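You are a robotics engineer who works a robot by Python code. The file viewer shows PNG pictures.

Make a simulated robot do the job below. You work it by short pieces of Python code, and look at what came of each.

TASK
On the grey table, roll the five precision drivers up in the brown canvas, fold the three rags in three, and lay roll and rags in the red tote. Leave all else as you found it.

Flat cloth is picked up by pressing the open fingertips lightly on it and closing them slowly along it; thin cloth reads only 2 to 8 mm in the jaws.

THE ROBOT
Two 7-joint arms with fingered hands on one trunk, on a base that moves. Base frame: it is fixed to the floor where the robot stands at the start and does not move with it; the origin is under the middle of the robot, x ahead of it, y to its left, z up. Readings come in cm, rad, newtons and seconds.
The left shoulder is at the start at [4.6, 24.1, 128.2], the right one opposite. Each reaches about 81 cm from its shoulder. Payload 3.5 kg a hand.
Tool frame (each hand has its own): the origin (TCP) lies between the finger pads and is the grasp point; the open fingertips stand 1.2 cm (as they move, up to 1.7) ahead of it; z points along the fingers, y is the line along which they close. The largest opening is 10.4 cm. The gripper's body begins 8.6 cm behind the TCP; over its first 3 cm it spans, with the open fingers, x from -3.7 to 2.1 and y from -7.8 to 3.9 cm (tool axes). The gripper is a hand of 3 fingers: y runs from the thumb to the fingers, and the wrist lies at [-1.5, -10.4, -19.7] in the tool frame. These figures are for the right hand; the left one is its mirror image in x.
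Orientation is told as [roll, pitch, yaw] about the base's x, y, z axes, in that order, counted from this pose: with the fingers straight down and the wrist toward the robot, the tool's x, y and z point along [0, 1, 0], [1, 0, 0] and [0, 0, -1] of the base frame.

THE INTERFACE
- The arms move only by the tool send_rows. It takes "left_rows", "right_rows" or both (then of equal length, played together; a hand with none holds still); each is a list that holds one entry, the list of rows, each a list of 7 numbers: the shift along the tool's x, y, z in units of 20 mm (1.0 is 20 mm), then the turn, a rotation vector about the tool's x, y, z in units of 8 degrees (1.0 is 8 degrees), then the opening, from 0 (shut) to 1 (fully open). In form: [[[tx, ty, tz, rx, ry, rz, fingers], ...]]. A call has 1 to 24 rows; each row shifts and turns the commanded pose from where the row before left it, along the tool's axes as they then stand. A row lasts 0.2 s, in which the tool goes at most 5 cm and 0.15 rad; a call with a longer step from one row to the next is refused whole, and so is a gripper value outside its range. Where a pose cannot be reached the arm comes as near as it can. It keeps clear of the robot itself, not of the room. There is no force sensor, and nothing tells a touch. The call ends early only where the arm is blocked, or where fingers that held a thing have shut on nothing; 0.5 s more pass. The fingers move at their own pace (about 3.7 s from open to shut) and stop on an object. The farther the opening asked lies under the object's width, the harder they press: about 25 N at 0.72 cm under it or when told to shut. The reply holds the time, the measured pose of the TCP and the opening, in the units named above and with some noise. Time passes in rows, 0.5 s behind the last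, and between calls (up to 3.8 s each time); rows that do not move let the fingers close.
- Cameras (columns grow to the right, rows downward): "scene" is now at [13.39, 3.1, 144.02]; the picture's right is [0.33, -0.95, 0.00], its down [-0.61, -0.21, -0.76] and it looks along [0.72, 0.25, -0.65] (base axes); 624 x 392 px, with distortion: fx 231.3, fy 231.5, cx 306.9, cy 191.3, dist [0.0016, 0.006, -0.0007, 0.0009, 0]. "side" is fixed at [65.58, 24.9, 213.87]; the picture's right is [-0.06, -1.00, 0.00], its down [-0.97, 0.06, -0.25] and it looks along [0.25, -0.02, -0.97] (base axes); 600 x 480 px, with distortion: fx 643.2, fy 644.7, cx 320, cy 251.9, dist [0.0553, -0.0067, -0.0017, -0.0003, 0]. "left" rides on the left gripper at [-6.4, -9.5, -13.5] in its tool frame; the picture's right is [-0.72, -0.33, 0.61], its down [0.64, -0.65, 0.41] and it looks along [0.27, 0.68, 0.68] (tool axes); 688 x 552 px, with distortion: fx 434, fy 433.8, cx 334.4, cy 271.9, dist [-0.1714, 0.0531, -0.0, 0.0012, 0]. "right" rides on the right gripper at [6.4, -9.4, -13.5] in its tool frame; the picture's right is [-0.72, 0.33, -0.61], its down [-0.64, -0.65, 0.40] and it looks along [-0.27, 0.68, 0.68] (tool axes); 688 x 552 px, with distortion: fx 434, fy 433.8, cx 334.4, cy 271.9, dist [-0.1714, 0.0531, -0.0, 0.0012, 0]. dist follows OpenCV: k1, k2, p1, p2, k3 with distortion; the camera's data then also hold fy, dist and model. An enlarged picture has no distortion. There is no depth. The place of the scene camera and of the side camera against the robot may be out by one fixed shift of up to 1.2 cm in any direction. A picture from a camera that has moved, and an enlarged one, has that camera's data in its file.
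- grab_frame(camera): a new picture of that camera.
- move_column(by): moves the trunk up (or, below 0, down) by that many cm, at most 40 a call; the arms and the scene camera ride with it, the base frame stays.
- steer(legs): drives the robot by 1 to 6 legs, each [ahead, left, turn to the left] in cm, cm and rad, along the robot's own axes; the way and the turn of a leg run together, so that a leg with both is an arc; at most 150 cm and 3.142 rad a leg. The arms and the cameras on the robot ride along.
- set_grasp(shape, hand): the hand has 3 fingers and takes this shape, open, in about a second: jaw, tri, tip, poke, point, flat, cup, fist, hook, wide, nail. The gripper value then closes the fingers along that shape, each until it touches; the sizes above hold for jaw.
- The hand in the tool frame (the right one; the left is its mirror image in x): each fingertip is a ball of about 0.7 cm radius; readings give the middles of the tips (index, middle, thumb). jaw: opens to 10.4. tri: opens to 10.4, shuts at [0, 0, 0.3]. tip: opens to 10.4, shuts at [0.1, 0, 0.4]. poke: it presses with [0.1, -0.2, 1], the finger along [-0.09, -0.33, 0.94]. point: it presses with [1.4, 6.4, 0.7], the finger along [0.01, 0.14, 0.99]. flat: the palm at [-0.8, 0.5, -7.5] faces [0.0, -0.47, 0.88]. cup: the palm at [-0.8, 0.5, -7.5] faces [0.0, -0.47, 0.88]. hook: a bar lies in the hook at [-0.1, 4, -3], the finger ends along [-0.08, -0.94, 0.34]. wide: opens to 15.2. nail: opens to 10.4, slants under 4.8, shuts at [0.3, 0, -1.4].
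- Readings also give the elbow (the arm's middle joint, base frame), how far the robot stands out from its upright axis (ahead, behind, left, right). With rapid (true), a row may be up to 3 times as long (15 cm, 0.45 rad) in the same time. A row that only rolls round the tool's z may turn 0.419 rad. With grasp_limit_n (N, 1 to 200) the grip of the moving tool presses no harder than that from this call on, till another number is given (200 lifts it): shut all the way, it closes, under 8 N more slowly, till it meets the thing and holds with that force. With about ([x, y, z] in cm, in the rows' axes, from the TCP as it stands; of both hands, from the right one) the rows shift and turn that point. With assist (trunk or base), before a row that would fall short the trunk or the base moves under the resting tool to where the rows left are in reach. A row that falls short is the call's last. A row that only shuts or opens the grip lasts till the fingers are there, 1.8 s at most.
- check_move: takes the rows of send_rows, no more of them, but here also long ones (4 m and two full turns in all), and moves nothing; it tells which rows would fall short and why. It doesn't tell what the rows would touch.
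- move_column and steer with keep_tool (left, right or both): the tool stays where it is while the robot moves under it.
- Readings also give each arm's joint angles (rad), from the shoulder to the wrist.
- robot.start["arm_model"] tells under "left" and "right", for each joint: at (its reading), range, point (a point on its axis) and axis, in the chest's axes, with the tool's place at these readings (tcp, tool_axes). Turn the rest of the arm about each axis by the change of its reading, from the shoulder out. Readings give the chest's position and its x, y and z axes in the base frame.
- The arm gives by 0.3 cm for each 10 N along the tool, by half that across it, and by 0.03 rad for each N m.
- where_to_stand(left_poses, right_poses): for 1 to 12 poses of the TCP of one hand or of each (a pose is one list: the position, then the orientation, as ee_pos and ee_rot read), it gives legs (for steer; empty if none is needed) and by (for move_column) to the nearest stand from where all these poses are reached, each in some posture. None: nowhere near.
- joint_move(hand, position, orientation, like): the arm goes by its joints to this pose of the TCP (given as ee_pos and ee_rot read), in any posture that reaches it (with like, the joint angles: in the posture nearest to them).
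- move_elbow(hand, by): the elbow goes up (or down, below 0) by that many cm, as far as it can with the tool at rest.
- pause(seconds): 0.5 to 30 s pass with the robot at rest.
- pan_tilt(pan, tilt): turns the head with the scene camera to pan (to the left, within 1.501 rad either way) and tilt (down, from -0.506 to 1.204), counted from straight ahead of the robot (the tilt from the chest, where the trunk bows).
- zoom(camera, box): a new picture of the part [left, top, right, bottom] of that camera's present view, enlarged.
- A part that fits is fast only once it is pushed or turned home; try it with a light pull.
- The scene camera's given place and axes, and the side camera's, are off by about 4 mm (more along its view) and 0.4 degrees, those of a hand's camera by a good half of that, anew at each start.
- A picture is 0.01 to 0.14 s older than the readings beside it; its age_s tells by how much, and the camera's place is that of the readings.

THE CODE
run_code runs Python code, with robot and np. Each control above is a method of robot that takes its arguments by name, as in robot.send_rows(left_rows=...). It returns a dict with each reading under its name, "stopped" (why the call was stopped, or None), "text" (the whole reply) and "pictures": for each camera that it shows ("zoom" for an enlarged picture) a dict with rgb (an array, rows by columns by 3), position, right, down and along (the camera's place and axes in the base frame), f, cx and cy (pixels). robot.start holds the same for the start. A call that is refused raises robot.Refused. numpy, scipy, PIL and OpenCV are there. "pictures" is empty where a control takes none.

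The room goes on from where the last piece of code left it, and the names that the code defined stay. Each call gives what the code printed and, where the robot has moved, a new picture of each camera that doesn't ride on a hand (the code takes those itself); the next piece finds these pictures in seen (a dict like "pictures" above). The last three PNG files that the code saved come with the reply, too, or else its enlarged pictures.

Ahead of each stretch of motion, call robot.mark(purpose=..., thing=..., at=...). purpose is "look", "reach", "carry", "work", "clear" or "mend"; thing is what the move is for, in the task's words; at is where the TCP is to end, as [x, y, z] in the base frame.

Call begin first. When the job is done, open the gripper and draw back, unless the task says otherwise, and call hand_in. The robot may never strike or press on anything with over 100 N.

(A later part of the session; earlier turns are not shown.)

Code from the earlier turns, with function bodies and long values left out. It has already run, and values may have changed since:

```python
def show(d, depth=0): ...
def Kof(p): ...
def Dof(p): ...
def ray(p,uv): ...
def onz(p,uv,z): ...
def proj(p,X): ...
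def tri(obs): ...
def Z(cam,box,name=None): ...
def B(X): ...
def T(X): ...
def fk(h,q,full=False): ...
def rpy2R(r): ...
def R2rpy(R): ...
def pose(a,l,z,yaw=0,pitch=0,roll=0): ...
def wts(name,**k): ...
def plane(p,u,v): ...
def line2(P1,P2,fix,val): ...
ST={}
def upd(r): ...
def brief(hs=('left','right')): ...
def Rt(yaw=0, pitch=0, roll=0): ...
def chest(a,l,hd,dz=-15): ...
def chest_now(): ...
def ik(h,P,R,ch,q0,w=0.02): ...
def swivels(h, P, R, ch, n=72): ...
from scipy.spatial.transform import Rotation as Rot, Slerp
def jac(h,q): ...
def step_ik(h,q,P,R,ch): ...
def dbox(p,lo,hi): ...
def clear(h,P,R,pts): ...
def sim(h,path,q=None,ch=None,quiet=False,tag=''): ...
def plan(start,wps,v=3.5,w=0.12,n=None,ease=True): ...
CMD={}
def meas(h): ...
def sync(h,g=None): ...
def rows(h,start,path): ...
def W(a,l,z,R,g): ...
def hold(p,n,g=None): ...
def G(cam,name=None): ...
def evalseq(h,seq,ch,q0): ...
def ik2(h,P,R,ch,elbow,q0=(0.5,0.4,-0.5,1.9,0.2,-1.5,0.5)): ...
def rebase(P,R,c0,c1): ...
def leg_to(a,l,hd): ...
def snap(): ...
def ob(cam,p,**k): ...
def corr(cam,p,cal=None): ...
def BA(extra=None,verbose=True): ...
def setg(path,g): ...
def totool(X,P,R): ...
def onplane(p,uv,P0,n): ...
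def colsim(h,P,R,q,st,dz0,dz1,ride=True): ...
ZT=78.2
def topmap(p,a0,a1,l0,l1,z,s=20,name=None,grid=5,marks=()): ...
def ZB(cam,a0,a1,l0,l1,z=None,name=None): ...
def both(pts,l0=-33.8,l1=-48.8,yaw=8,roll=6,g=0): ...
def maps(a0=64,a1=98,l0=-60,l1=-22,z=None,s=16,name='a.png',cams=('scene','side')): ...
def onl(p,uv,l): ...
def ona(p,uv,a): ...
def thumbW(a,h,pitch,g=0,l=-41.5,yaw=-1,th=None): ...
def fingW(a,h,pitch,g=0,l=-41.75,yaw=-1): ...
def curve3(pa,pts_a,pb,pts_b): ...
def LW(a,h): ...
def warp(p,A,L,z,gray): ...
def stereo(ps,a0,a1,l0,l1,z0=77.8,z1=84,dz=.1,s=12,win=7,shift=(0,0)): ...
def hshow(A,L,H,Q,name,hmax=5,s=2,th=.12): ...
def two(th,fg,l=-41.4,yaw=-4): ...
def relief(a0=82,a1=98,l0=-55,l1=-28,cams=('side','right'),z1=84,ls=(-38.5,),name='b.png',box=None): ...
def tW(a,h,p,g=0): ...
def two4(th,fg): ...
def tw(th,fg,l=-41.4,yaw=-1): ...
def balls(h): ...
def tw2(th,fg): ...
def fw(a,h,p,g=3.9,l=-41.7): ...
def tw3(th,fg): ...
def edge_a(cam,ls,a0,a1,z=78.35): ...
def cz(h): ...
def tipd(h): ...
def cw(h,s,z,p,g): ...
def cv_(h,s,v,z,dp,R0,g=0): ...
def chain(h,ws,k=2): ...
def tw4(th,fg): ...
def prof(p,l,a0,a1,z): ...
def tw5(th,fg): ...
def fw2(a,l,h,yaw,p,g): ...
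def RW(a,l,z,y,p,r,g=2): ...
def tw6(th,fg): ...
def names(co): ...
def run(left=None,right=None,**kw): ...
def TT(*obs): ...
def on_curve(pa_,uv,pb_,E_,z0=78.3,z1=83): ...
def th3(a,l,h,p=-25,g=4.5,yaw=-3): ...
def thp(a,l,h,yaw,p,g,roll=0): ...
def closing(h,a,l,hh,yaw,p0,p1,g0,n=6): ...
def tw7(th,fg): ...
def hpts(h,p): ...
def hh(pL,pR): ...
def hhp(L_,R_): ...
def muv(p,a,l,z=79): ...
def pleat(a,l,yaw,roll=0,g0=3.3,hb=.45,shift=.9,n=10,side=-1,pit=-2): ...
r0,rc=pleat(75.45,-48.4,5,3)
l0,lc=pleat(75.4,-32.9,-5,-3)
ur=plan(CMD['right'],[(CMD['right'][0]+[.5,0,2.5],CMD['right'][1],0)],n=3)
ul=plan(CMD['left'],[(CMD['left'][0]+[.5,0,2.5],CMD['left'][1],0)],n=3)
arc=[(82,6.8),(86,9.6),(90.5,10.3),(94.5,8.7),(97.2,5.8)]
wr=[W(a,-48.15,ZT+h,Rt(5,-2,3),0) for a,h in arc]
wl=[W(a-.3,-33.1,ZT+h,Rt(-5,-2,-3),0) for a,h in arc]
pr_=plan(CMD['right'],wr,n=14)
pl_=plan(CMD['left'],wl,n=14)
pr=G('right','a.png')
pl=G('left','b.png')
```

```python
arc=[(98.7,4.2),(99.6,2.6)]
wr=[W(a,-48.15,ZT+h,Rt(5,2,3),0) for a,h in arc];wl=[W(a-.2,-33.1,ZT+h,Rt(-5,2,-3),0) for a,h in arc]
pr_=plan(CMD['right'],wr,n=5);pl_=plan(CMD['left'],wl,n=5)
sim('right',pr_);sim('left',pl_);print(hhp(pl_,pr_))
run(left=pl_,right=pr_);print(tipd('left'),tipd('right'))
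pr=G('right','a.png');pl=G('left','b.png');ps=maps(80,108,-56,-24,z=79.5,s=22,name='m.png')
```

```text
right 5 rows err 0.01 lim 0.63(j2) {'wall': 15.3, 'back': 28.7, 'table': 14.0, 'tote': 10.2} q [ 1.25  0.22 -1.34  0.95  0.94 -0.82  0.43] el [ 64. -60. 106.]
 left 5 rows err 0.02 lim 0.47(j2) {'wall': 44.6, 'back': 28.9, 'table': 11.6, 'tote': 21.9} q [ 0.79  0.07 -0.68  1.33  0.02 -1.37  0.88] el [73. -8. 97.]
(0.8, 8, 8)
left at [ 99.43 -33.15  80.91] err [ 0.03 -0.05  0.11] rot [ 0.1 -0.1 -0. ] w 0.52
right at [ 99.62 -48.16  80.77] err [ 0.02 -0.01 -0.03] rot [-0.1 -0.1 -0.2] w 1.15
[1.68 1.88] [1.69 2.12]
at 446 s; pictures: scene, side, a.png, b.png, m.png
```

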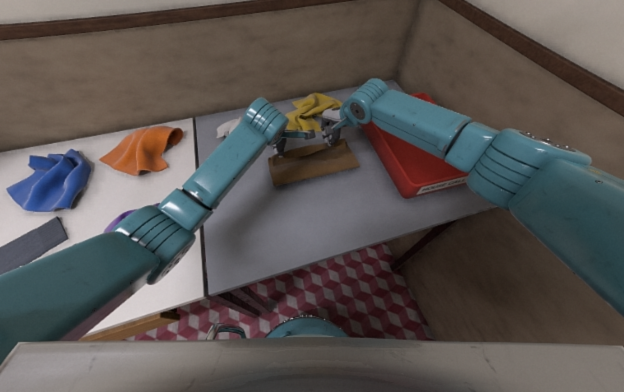

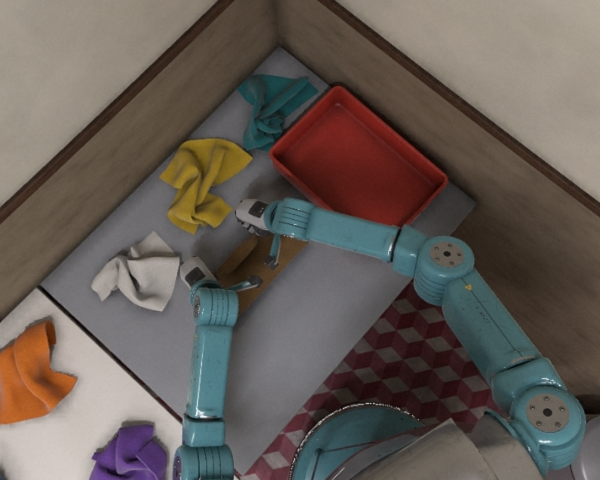

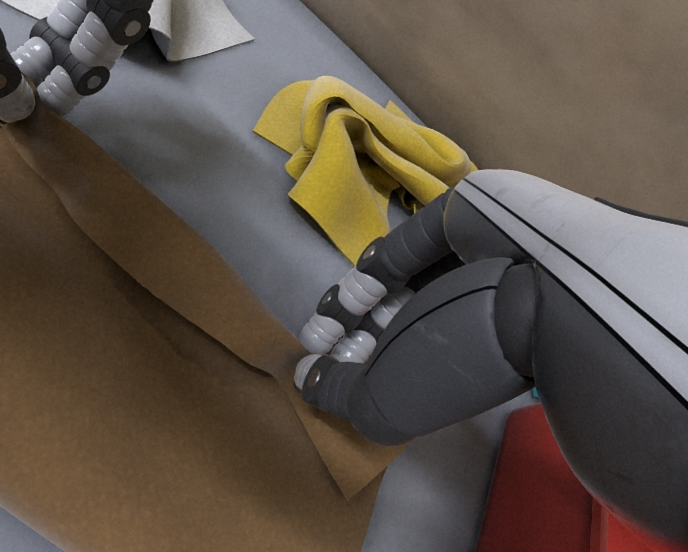

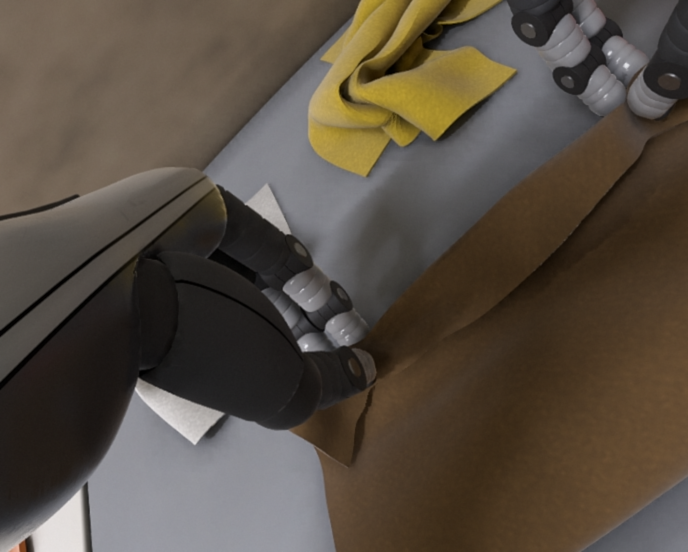

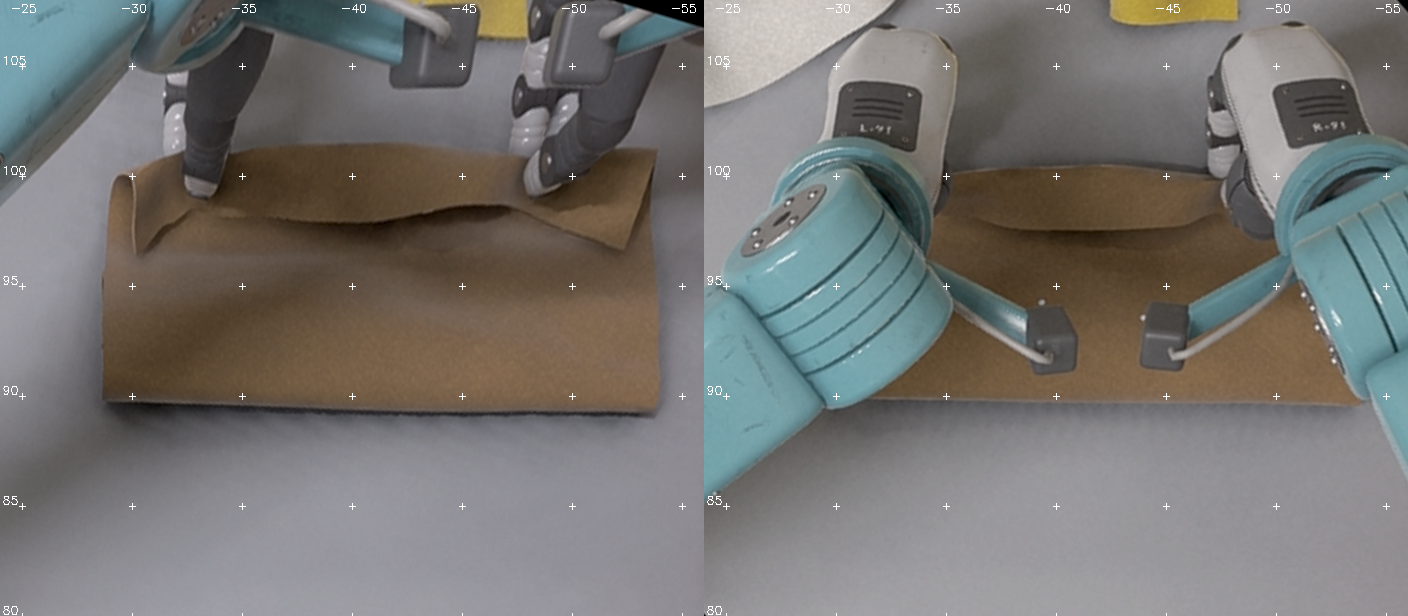

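```python
seq=[(99.9,2.2,0),(100.0,1.9,0),(100.1,1.9,1.0),(100.2,2.0,1.55),(100.3,2.4,2.1),(100.3,3.3,2.65),(100,4.6,3.2),(99.2,5.9,3.75),(98,6.8,4.3),(96.8,7.2,4.85)]
pr_=[W(a,-48.15,ZT+h,Rt(5,2,3),g) for a,h,g in seq];pl_=[W(a-.2,-33.1,ZT+h-.1,Rt(-5,2,-3),g) for a,h,g in seq]
sim('right',pr_);sim('left',pl_)
robot.mark(purpose='clear',thing='long tail of the brown canvas',at=B(pr_[-1][0]).tolist())
run(left=pl_,right=pr_)
pr=G('right','a.png');pl=G('left','b.png');ps=maps(80,108,-56,-24,z=79.5,s=22,name='m.png')
```

```text
right 10 rows err 0.02 lim 0.59(j2) {'wall': 14.8, 'back': 28.0, 'table': 13.3, 'tote': 9.7} q [ 1.28  0.37 -1.32  1.27  0.89 -0.97  0.58] el [ 62. -64. 108.]
 left 10 rows err 0.01 lim 0.44(j6) {'wall': 44.6, 'back': 28.2, 'table': 12.1, 'tote': 21.6} q [ 0.78  0.08 -0.67  1.54  0.02 -1.57  0.88] el [73. -7. 96.]
left at [ 96.58 -33.11  85.3 ] err [-0.02 -0.01 -0.  ] rot [ 0.2 -0.2 -0. ] w 4.44
right at [ 96.8  -48.12  85.41] err [-0.    0.03  0.01] rot [-0.   0.2 -0.2] w 4.7
at 449 s; pictures: scene, side, a.png, b.png, m.png
```

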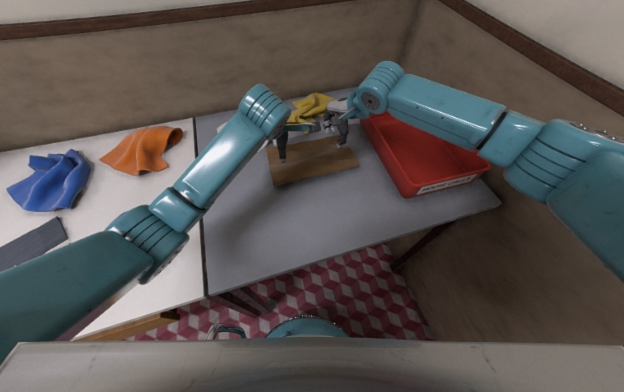

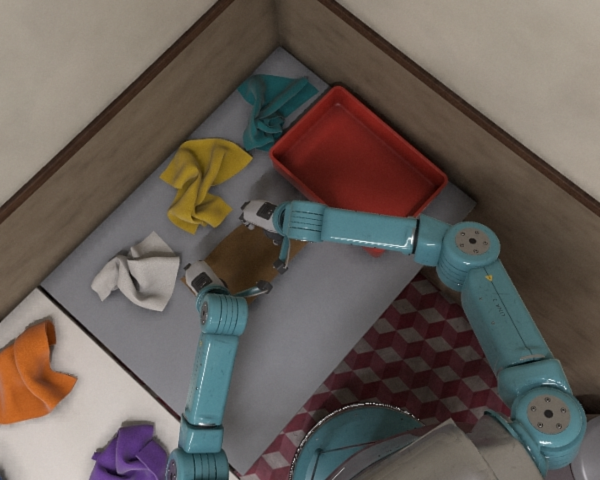

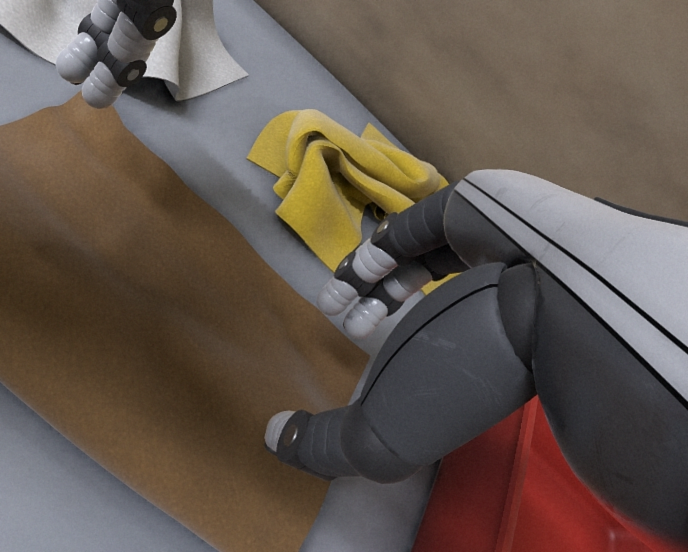

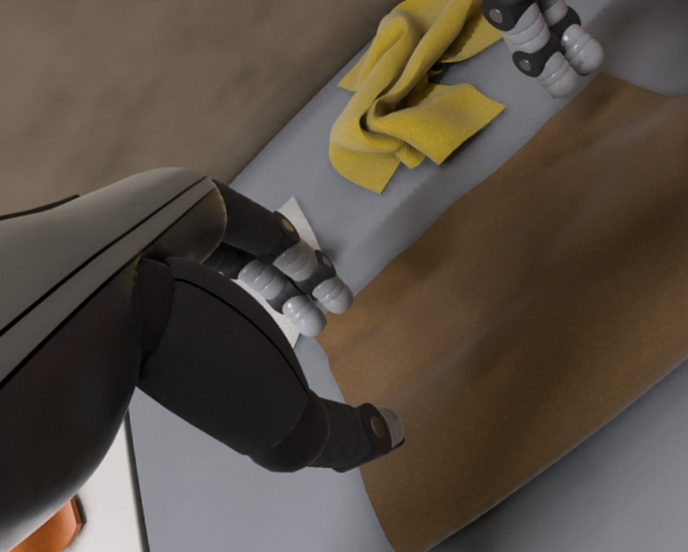

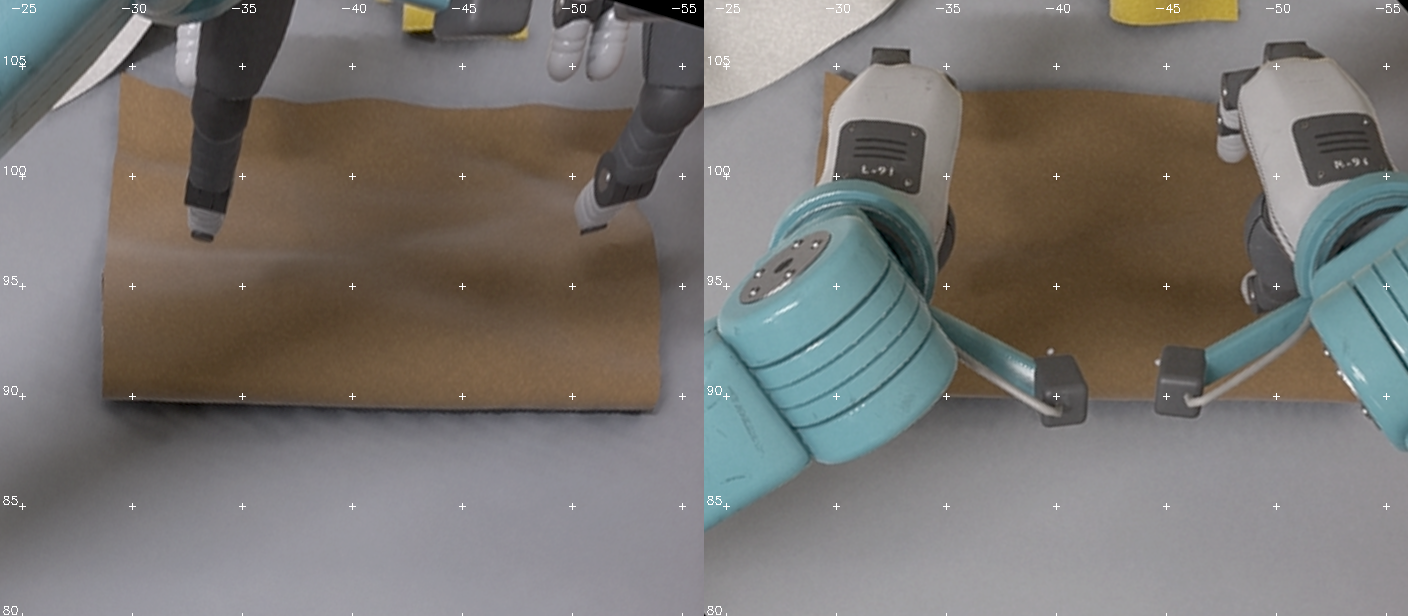

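```python
ps2=maps(96,128,-44,-8,z=79,s=20,name='m.png')
ps3=maps(100,128,-86,-34,z=79,s=15,name='a.png')
zs=ZB('side',98,120,-36,-12,name='b.png')
```

```text
at 449 s; pictures: m.png, a.png, b.png
```

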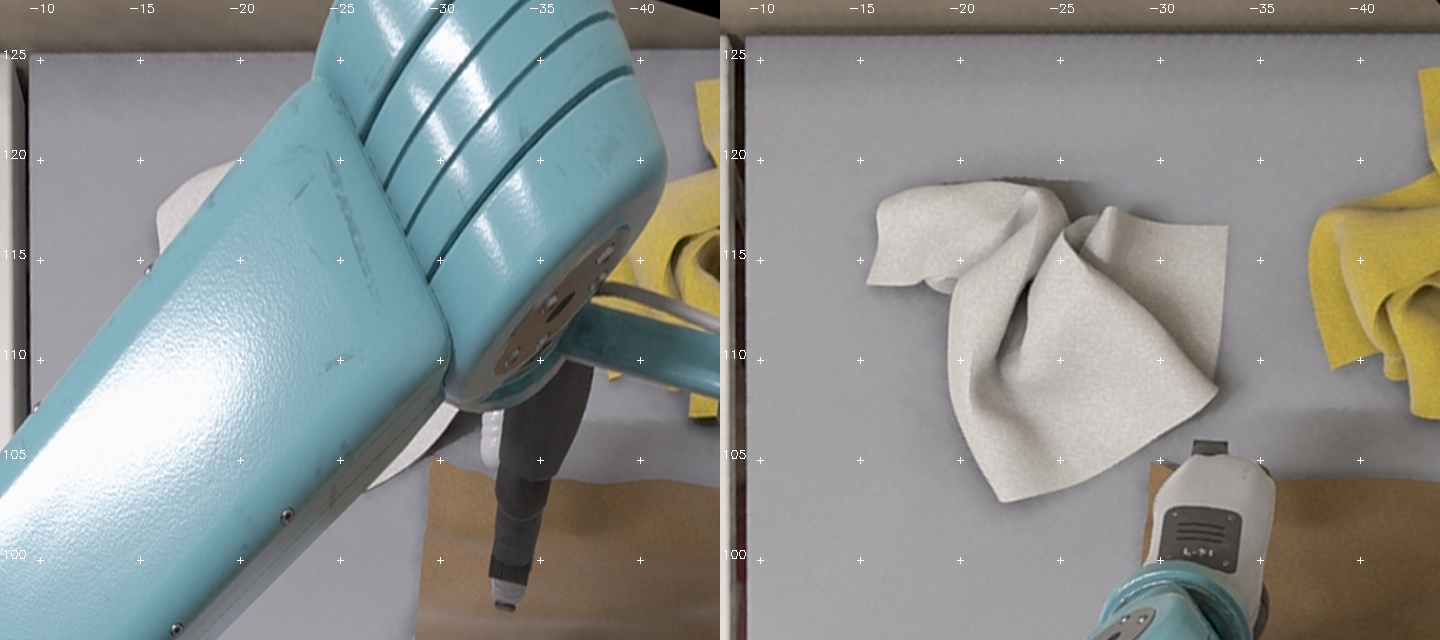

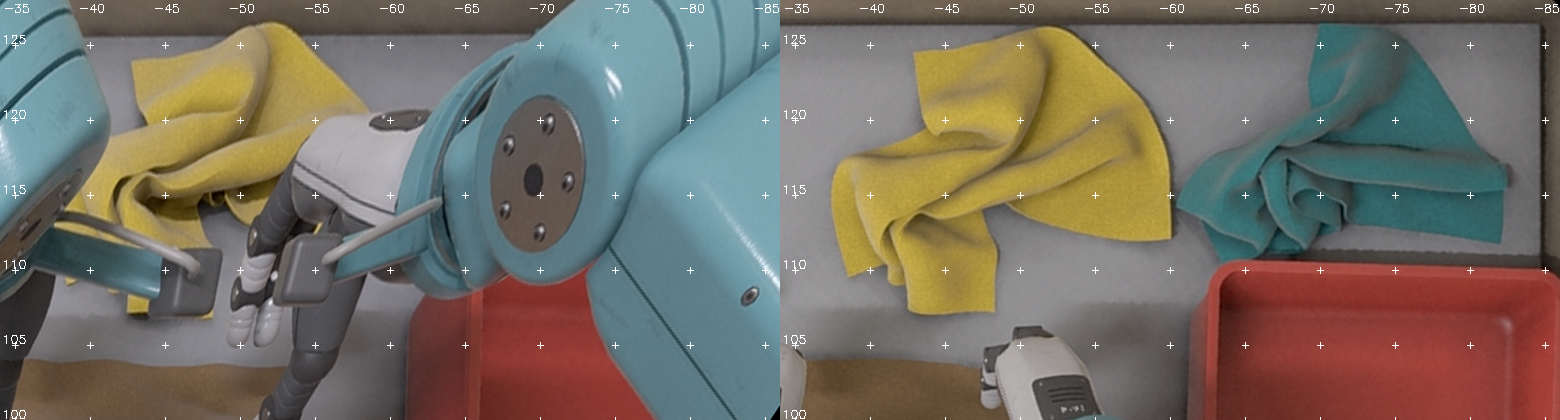

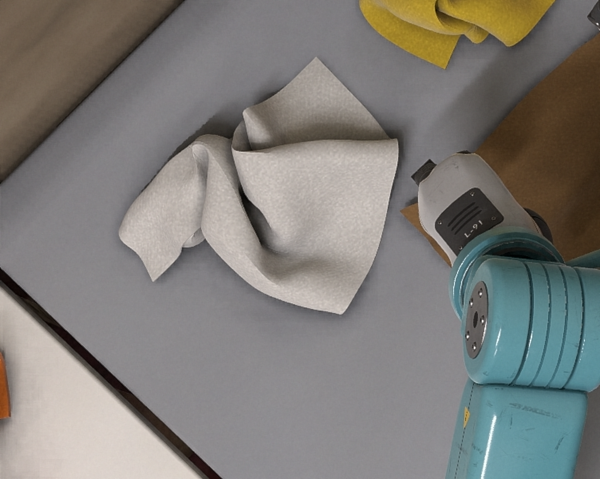

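```python
def Rz(d): return Rot.from_euler('z',d,degrees=True).as_matrix()
def fpose(P0,c0,c,yaw,g=None):
    """hand pose P0 held rigidly to a formation centre c0 (yaw 0), moved to centre c with yaw"""
    return (np.array(c,float)+Rz(yaw)@(P0[0]-np.array(c0,float)),Rz(yaw)@P0[1],P0[2] if g is None else g)
def fpath(PL,PR,c0,keys,vmax=3.0,wmax=7.0,n=None,ease=True):
    """keys: [(a,l,z,yaw)], the first is the start. smooth rigid two-hand path"""
    from scipy.interpolate import PchipInterpolator
    K=np.array(keys,float);d=np.maximum(np.linalg.norm(np.diff(K[:,:3],axis=0),axis=1)/vmax+np.abs(np.diff(K[:,3]))*np.pi/180*8/vmax*.6,np.abs(np.diff(K[:,3]))/wmax);d=np.maximum(d,1e-3)
    s=np.r_[0,np.cumsum(d)];f=PchipInterpolator(s,K);N=n or int(np.ceil(s[-1]*1.25))+1
    u=np.arange(1,N+1)/N
    if ease:
        e=min(.5,1.5/N);u=np.where(u<e,u*u/(2*e),np.where(u>1-e,1-e-(1-u)**2/(2*e),u-e/2))/(1-e)
    X=f(u*s[-1])
    return [fpose(PL,c0,x[:3],x[3]) for x in X],[fpose(PR,c0,x[:3],x[3]) for x in X]
PRg=W(92.7,-47.9,79.35,Rt(6,-1.5,3.5),5);PLg=W(92.5,-33.5,79.35,Rt(-6,-1.5,-3.5),4);c0=(92.7,-41,79.35)
print(hh(PLg,PRg))
keys=[(92.7,-41,79.35,0),(92.7,-41,84,0),(90,-41,89,-10),(84,-41,89.5,-60),(82.5,-41.5,87.5,-90),(82.5,-45,82.5,-90),(82.5,-49.5,79.6,-90)]
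L_,R_=fpath(PLg,PRg,c0,keys);print(len(L_))
wR=[W(114.5,-32,79,Rt(0,-2,3),3),W(114.5,-32,90,Rt(0,-20,3),3)];wL=[W(104,-23,81,Rt(-20,-10,-3),3)]
for st,dz in [((39.9,-23.35,-16.8),-9),((46,-27,-30),-9),((50,-23,-10),-9),((50,-22,0),-9),((50,-20,-10),-9),((48,-24,-20),-9)]:
    ch=chest(*st,dz)
    r=evalseq('right',[CMD['right'],PRg]+R_[1::3]+[R_[-1]],ch,ST['right_joint angles']);l=evalseq('left',[CMD['left'],PLg]+L_[1::3]+[L_[-1]],ch,ST['left_joint angles'])
    w=evalseq('right',[CMD['right']]+wR,ch,ST['right_joint angles'])
    print(st,'R',max(r[0]),r[1],r[2][-1].round(),'L',max(l[0]),l[1]['table'],l[2][-1].round(),'white',w[0])
```

```text
(0.9, 8, 8)
25
(39.9, -23.35, -16.8) R 0.6 {'wall': 9.3, 'back': 34.0, 'table': 12.1, 'tote': 8.8} [ 65. -63. 111.] L 0.0 9.1 [ 75. -19. 105.] white [8.7, 7.6]
(46, -27, -30) R 1.3 {'wall': 8.2, 'back': 34.0, 'table': 12.1, 'tote': 8.8} [ 66. -64. 110.] L 0.0 7.1 [ 84. -13.  96.] white [10.3, 8.5]
(50, -23, -10) R 6.6 {'wall': 4.8, 'back': 34.0, 'table': 12.1, 'tote': 8.8} [ 70. -69. 106.] L 0.0 7.4 [ 81. -14. 100.] white [0.0, 0.0]
(50, -22, 0) R 7.5 {'wall': 4.3, 'back': 34.0, 'table': 11.9, 'tote': 8.8} [ 70. -70. 105.] L 2.1 8.9 [ 81. -12. 106.] white [0.0, 0.0]
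(50, -20, -10) R 5.6 {'wall': 6.4, 'back': 34.0, 'table': 12.1, 'tote': 8.8} [ 69. -67. 107.] L 0.0 8.1 [ 81. -14. 103.] white [0.0, 0.0]
(48, -24, -20) R 4.0 {'wall': 6.6, 'back': 34.0, 'table': 12.1, 'tote': 8.8} [ 69. -66. 107.] L 0.0 6.9 [ 83. -13.  98.] white [3.5, 1.5]
at 449 s; pictures: none, as the robot has not moved
```

```python
Rr=Rt(6,-1.5,3.5);Rl=Rt(-6,-1.5,-3.5)
pr_=plan(CMD['right'],[W(94.3,-47.9,84.3,Rr,7.2),W(93.3,-47.9,81.8,Rr,7.9),W(93.25,-47.9,79.35,Rr,7.9)],n=9)
pl_=plan(CMD['left'],[W(94,-33.5,84.3,Rl,6.8),W(93.05,-33.5,81.8,Rl,7.2),W(93.0,-33.5,79.35,Rl,7.2)],n=9)
pr_=[(p,R,min(7.9,4.85+.55*(i+1))) for i,(p,R,g) in enumerate(pr_)];pl_=[(p,R,min(7.2,4.85+.55*(i+1))) for i,(p,R,g) in enumerate(pl_)]
cr=[W(93.25-.35*f,-47.9,79.33,Rr,7.9-1.9*f) for f in np.arange(1,7)/6];cl=[W(93.0-.3*f,-33.5,79.33,Rl,7.2-2.5*f) for f in np.arange(1,7)/6]
sim('right',pr_+cr);sim('left',pl_+cl);print(hhp(pl_+cl,pr_+cr))
robot.mark(purpose='reach',thing='canvas roll',at=B(cr[-1][0]).tolist())
run(left=pl_+cl,right=pr_+cr,grasp_limit_n=8);print(balls('left'),balls('right'))
pr=G('right','a.png');pl=G('left','b.png');ps=maps(80,108,-56,-24,z=79.5,s=22,name='m.png')
```

```text
right 15 rows err 0.02 lim 0.80(j2) {'wall': 12.4, 'back': 32.3, 'table': 12.1, 'tote': 8.7} q [ 1.13  0.47 -1.37  1.42  0.7  -0.83  0.72] el [ 59. -66. 104.]
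 left 15 rows err 0.02 lim 0.44(j6) {'wall': 44.6, 'back': 32.5, 'table': 9.4, 'tote': 21.1} q [ 0.64  0.13 -0.81  1.6  -0.08 -1.44  1.02] el [70. -5. 94.]
(0.8, 8, 8)
left at [ 92.71 -33.51  79.4 ] err [ 0.01 -0.01  0.07] rot [0.  0.2 0.1] w 4.55
right at [ 92.98 -47.88  79.35] err [0.08 0.02 0.02] rot [ 0.1  0.  -0. ] w 6.07
[[95.74, -34.45, 0.96], [95.92, -32.76, 0.84], [89.63, -33.17, 0.85]] [[96.63, -46.87, 0.86], [96.78, -48.59, 0.71], [89.23, -48.25, 0.79]]
at 454 s; pictures: scene, side, a.png, b.png, m.png
```

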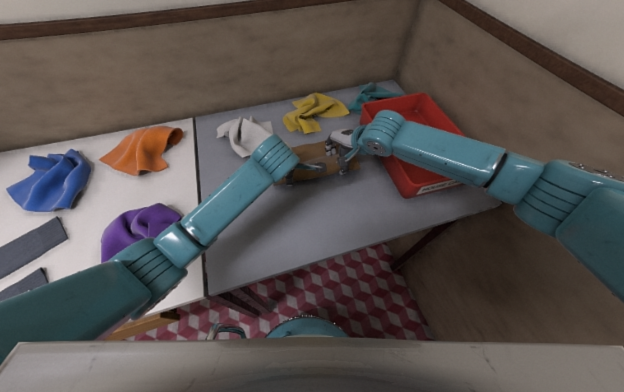

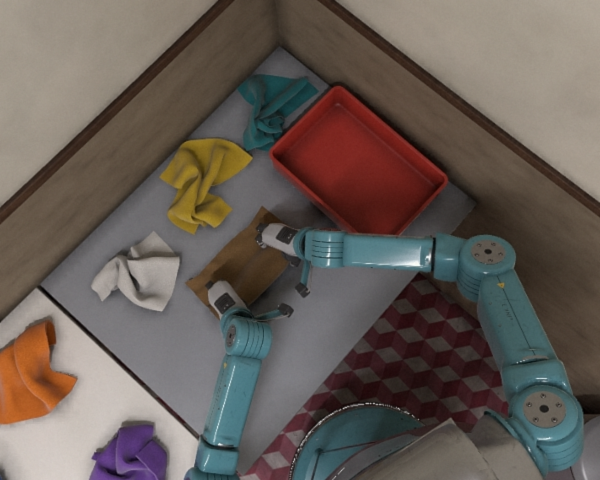

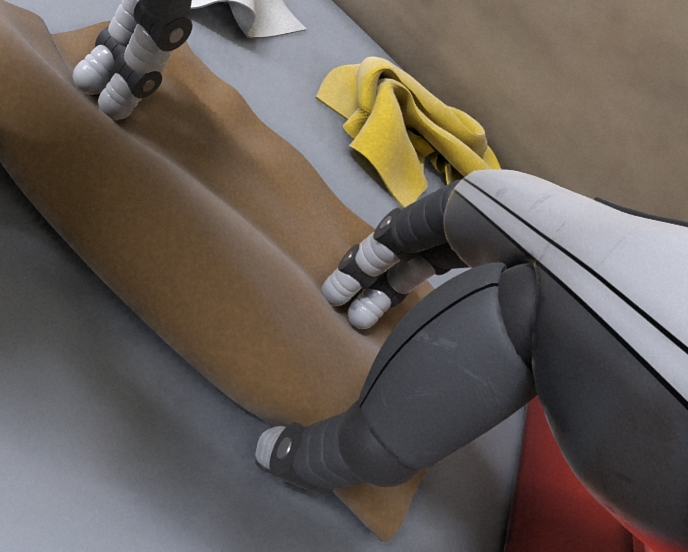

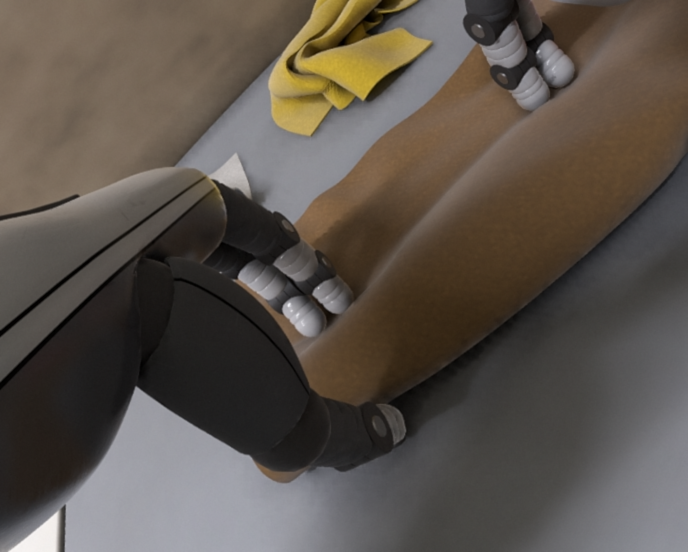

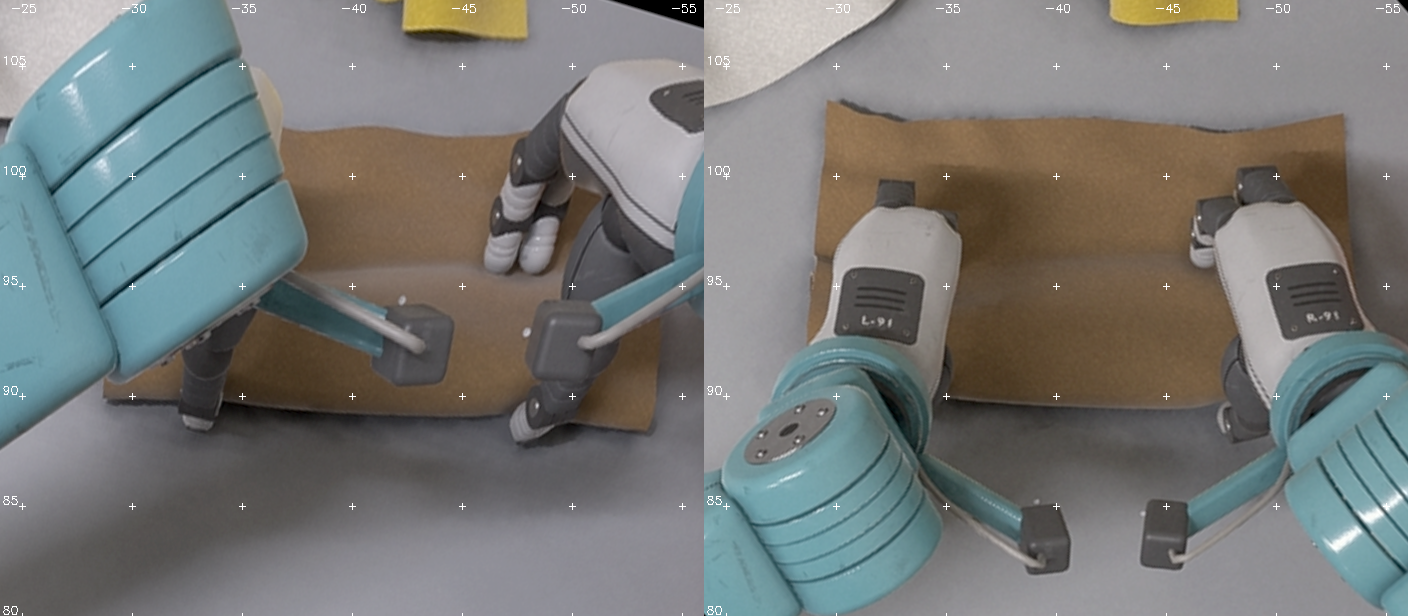

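```python
cr=[W(92.9,-47.9,79.3,Rr,g) for g in (5.5,5.0,4.5,4.0,4.0)];cl=[W(92.7,-33.5,79.25,Rl,g) for g in (4.1,3.6,3.1,2.6,2.4)]
run(left=cl,right=cr,grasp_limit_n=4);print(balls('left'),balls('right'),ST['clock'])
pr=G('right','a.png');pl=G('left','b.png')
```

```text
left at [ 92.71 -33.52  79.36] err [ 0.01 -0.02  0.11] rot [-0.1  0.2  0.1] w 3.29
right at [ 92.86 -47.84  79.25] err [-0.04  0.06 -0.05] rot [ 0.1  0.  -0. ] w 4.4
[[94.94, -34.39, 0.95], [95.37, -32.74, 0.71], [90.54, -33.27, 0.83]] [[95.67, -46.94, 0.84], [95.84, -48.67, 0.83], [90.07, -48.21, 0.75]] 455.8
at 456 s; pictures: scene, side, a.png, b.png
```

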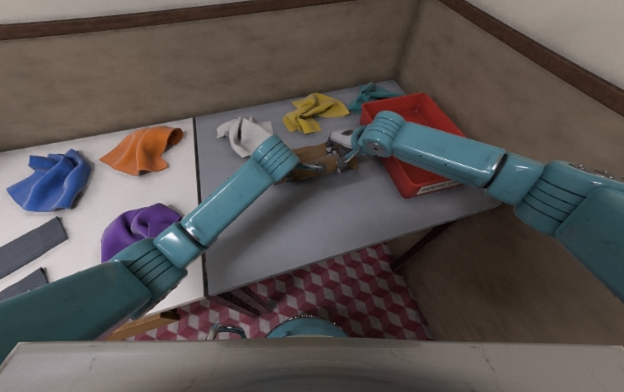

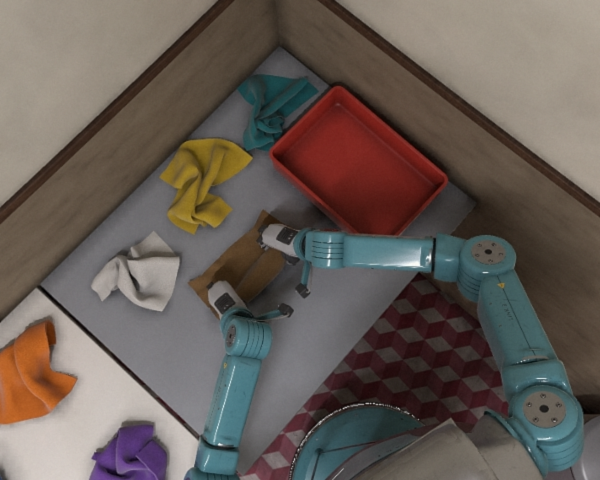

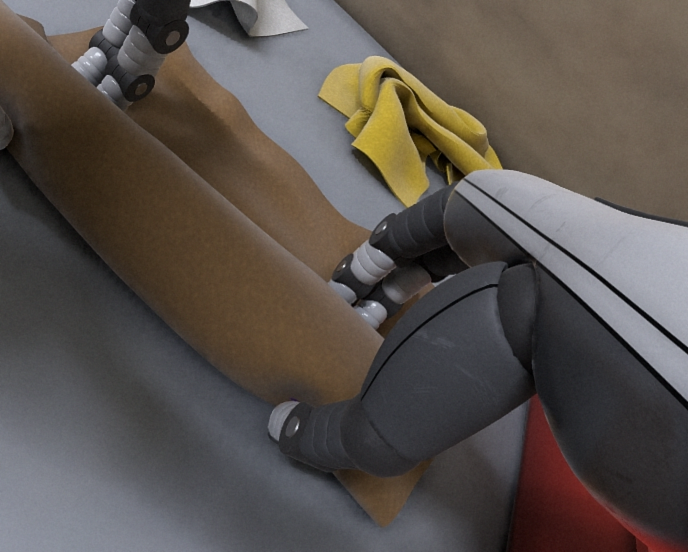

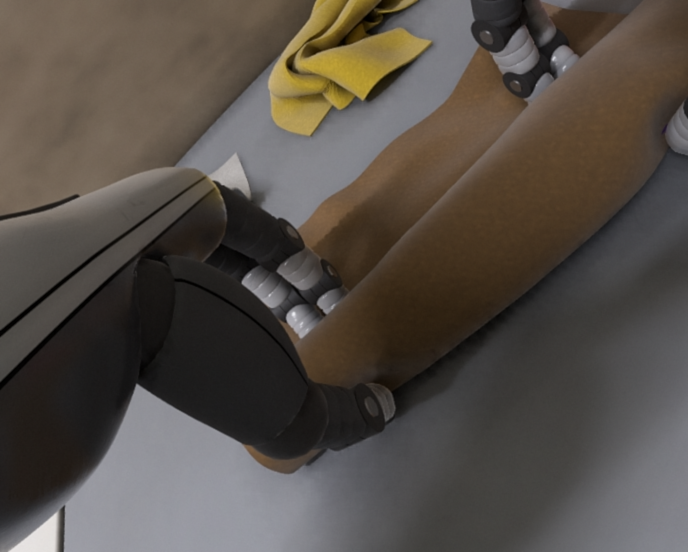

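```python
CMD['right']=(CMD['right'][0],CMD['right'][1],3.4);CMD['left']=(CMD['left'][0],CMD['left'][1],2.3)
PRg=CMD['right'];PLg=CMD['left'];c0=(92.8,-41,79.3)
L_,R_=fpath(PLg,PRg,c0,[(92.8,-41,79.3,0),(92.8,-41,82.8,0)],n=5)
robot.mark(purpose='carry',thing='canvas roll',at=B([76,-49,79.5]).tolist())
run(left=L_,right=R_);print(balls('left'),balls('right'),ST['clock'])
pr=G('right','a.png');pl=G('left','b.png');ps=maps(80,108,-56,-24,z=82.5,s=22,name='m.png')
```

```text
left at [ 92.68 -33.58  82.83] err [-0.02 -0.08  0.08] rot [0.  0.2 0.1] w 2.63
right at [ 92.89 -47.86  82.74] err [-0.01  0.04 -0.06] rot [ 0.1  0.1 -0. ] w 3.37
[[94.48, -34.35, 4.32], [94.86, -32.74, 4.27], [90.92, -33.42, 4.33]] [[95.23, -46.96, 4.21], [95.35, -48.69, 4.09], [90.47, -48.08, 4.15]] 457.4
at 457 s; pictures: scene, side, a.png, b.png, m.png
```

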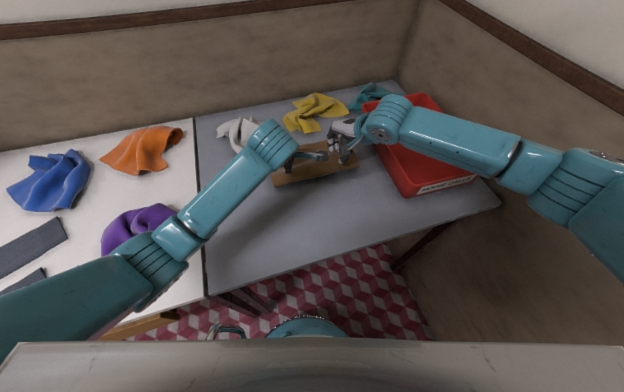

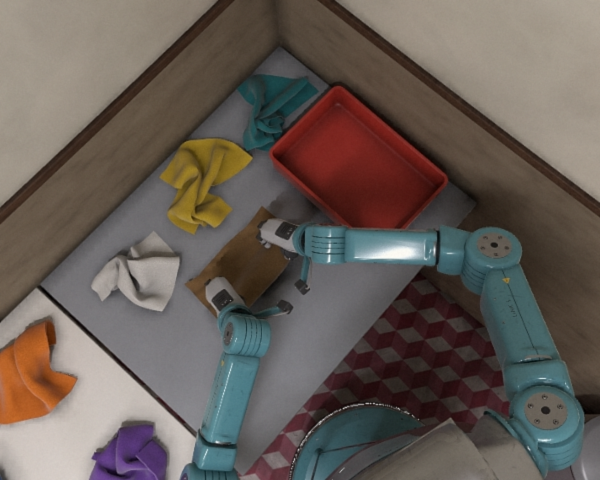

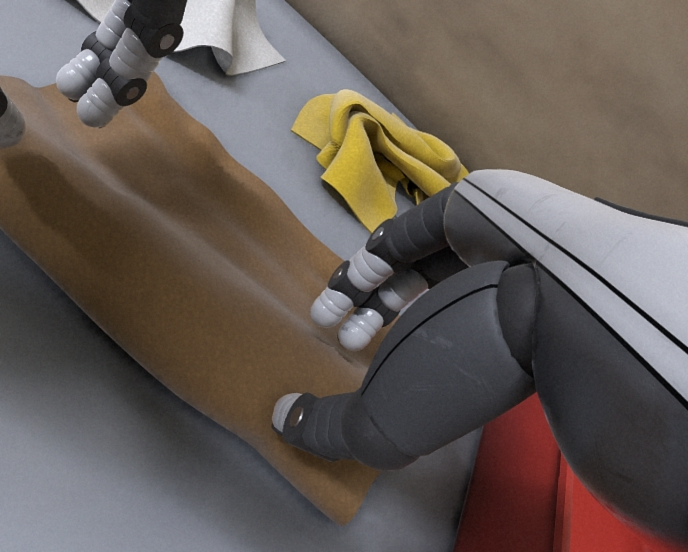

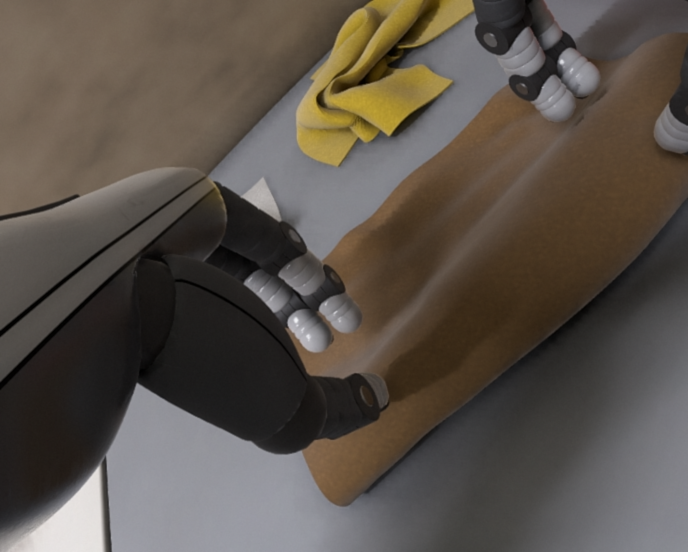

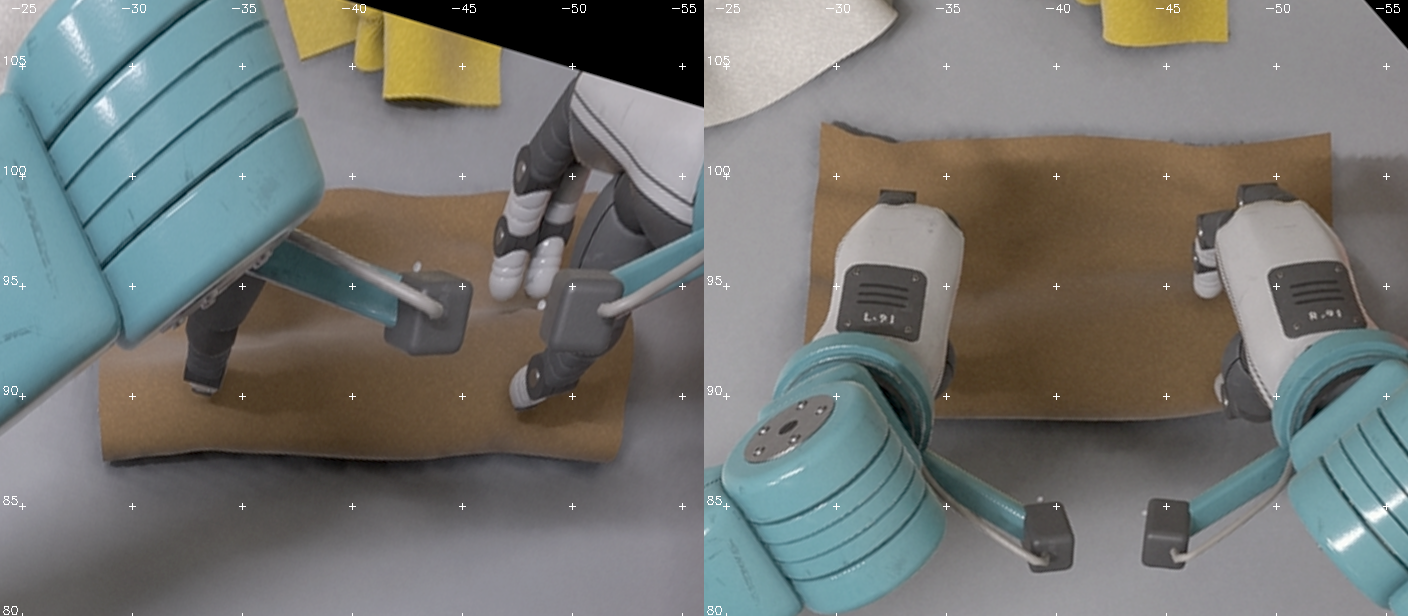

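```python
zl=Z('left',[520,40,660,180],'a.png');zr=Z('right',[280,290,400,400],'b.png');zl2=Z('left',[270,380,440,530],'c.png')
```

```text
at 457 s; pictures: a.png, b.png, c.png
```

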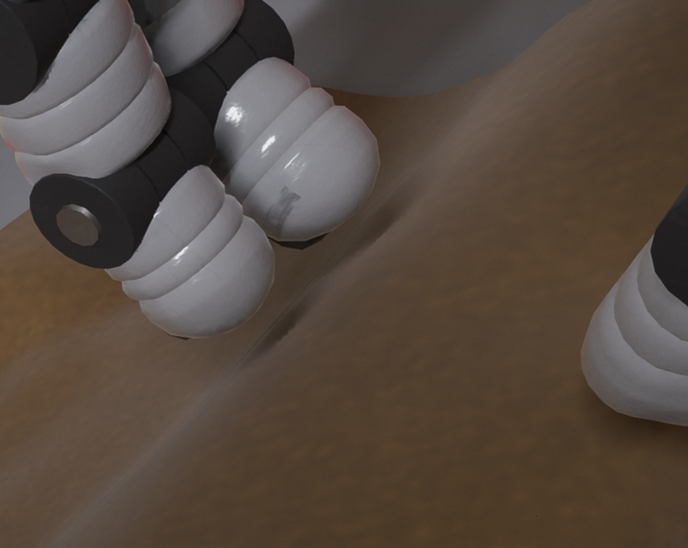

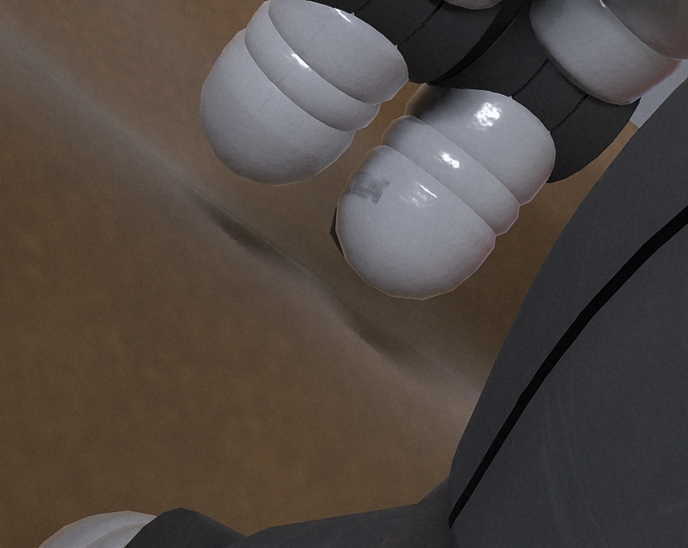

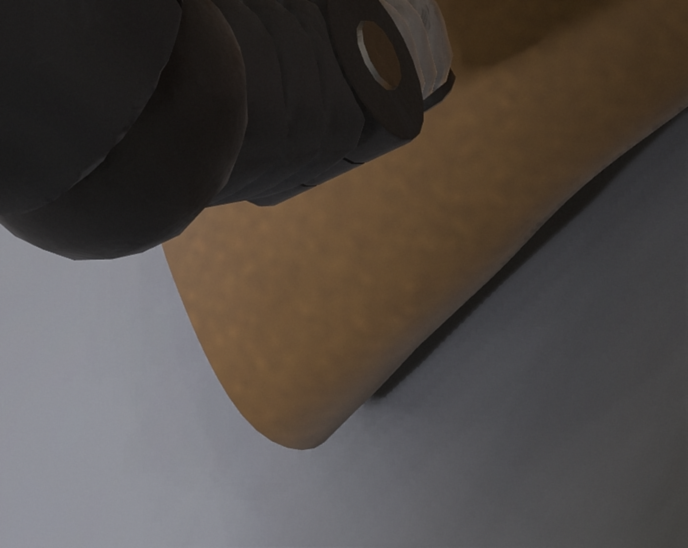

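```python
Rr=Rt(6,-2,3);Rl=Rt(-6,-2,-3)
zs_=[82.8,82.8,82.8,82.7,82.5,82.1,81.4,80.5,79.7,79.25,79.18]
pr_=[W(92.9,-47.7,z,Rr,min(7.2,3.4+.56*(i+1))) for i,z in enumerate(zs_)]
pl_=[W(92.6,-33.7,z-.1*(i>8),Rl,min(6.8,2.65+.56*(i+1))) for i,z in enumerate(zs_)]
cr=[W(92.8,-47.7,79.18,Rr,g) for g in np.arange(6.65,1.4,-.55)];cl=[W(92.6,-33.7,79.08,Rl,max(0.5,g)) for g in np.arange(6.25,1.0,-.55)]
print(len(cr),len(cl),hh(cl[-1],cr[-1]))
robot.mark(purpose='mend',thing='canvas roll',at=B(cr[-1][0]).tolist())
run(left=pl_+cl,right=pr_+cr,grasp_limit_n=12);print(balls('left'),balls('right'))
pr=G('right','a.png');pl=G('left','b.png');ps=maps(80,108,-56,-24,z=79.5,s=22,name='m.png')
```

```text
10 10 (0.3, 8, 8)
left at [ 92.66 -33.76  79.25] err [ 0.06 -0.06  0.17] rot [-0.2  0.   0.1] w 2.15
right at [ 92.84 -47.57  79.17] err [ 0.04  0.13 -0.01] rot [0.4 0.1 0. ] w 2.37
[[94.3, -34.48, 0.7], [94.48, -32.84, 0.79], [91.34, -33.73, 0.85]] [[94.6, -46.69, 0.77], [94.83, -48.41, 0.65], [91.53, -47.7, 0.75]]
at 464 s; pictures: scene, side, a.png, b.png, m.png
```

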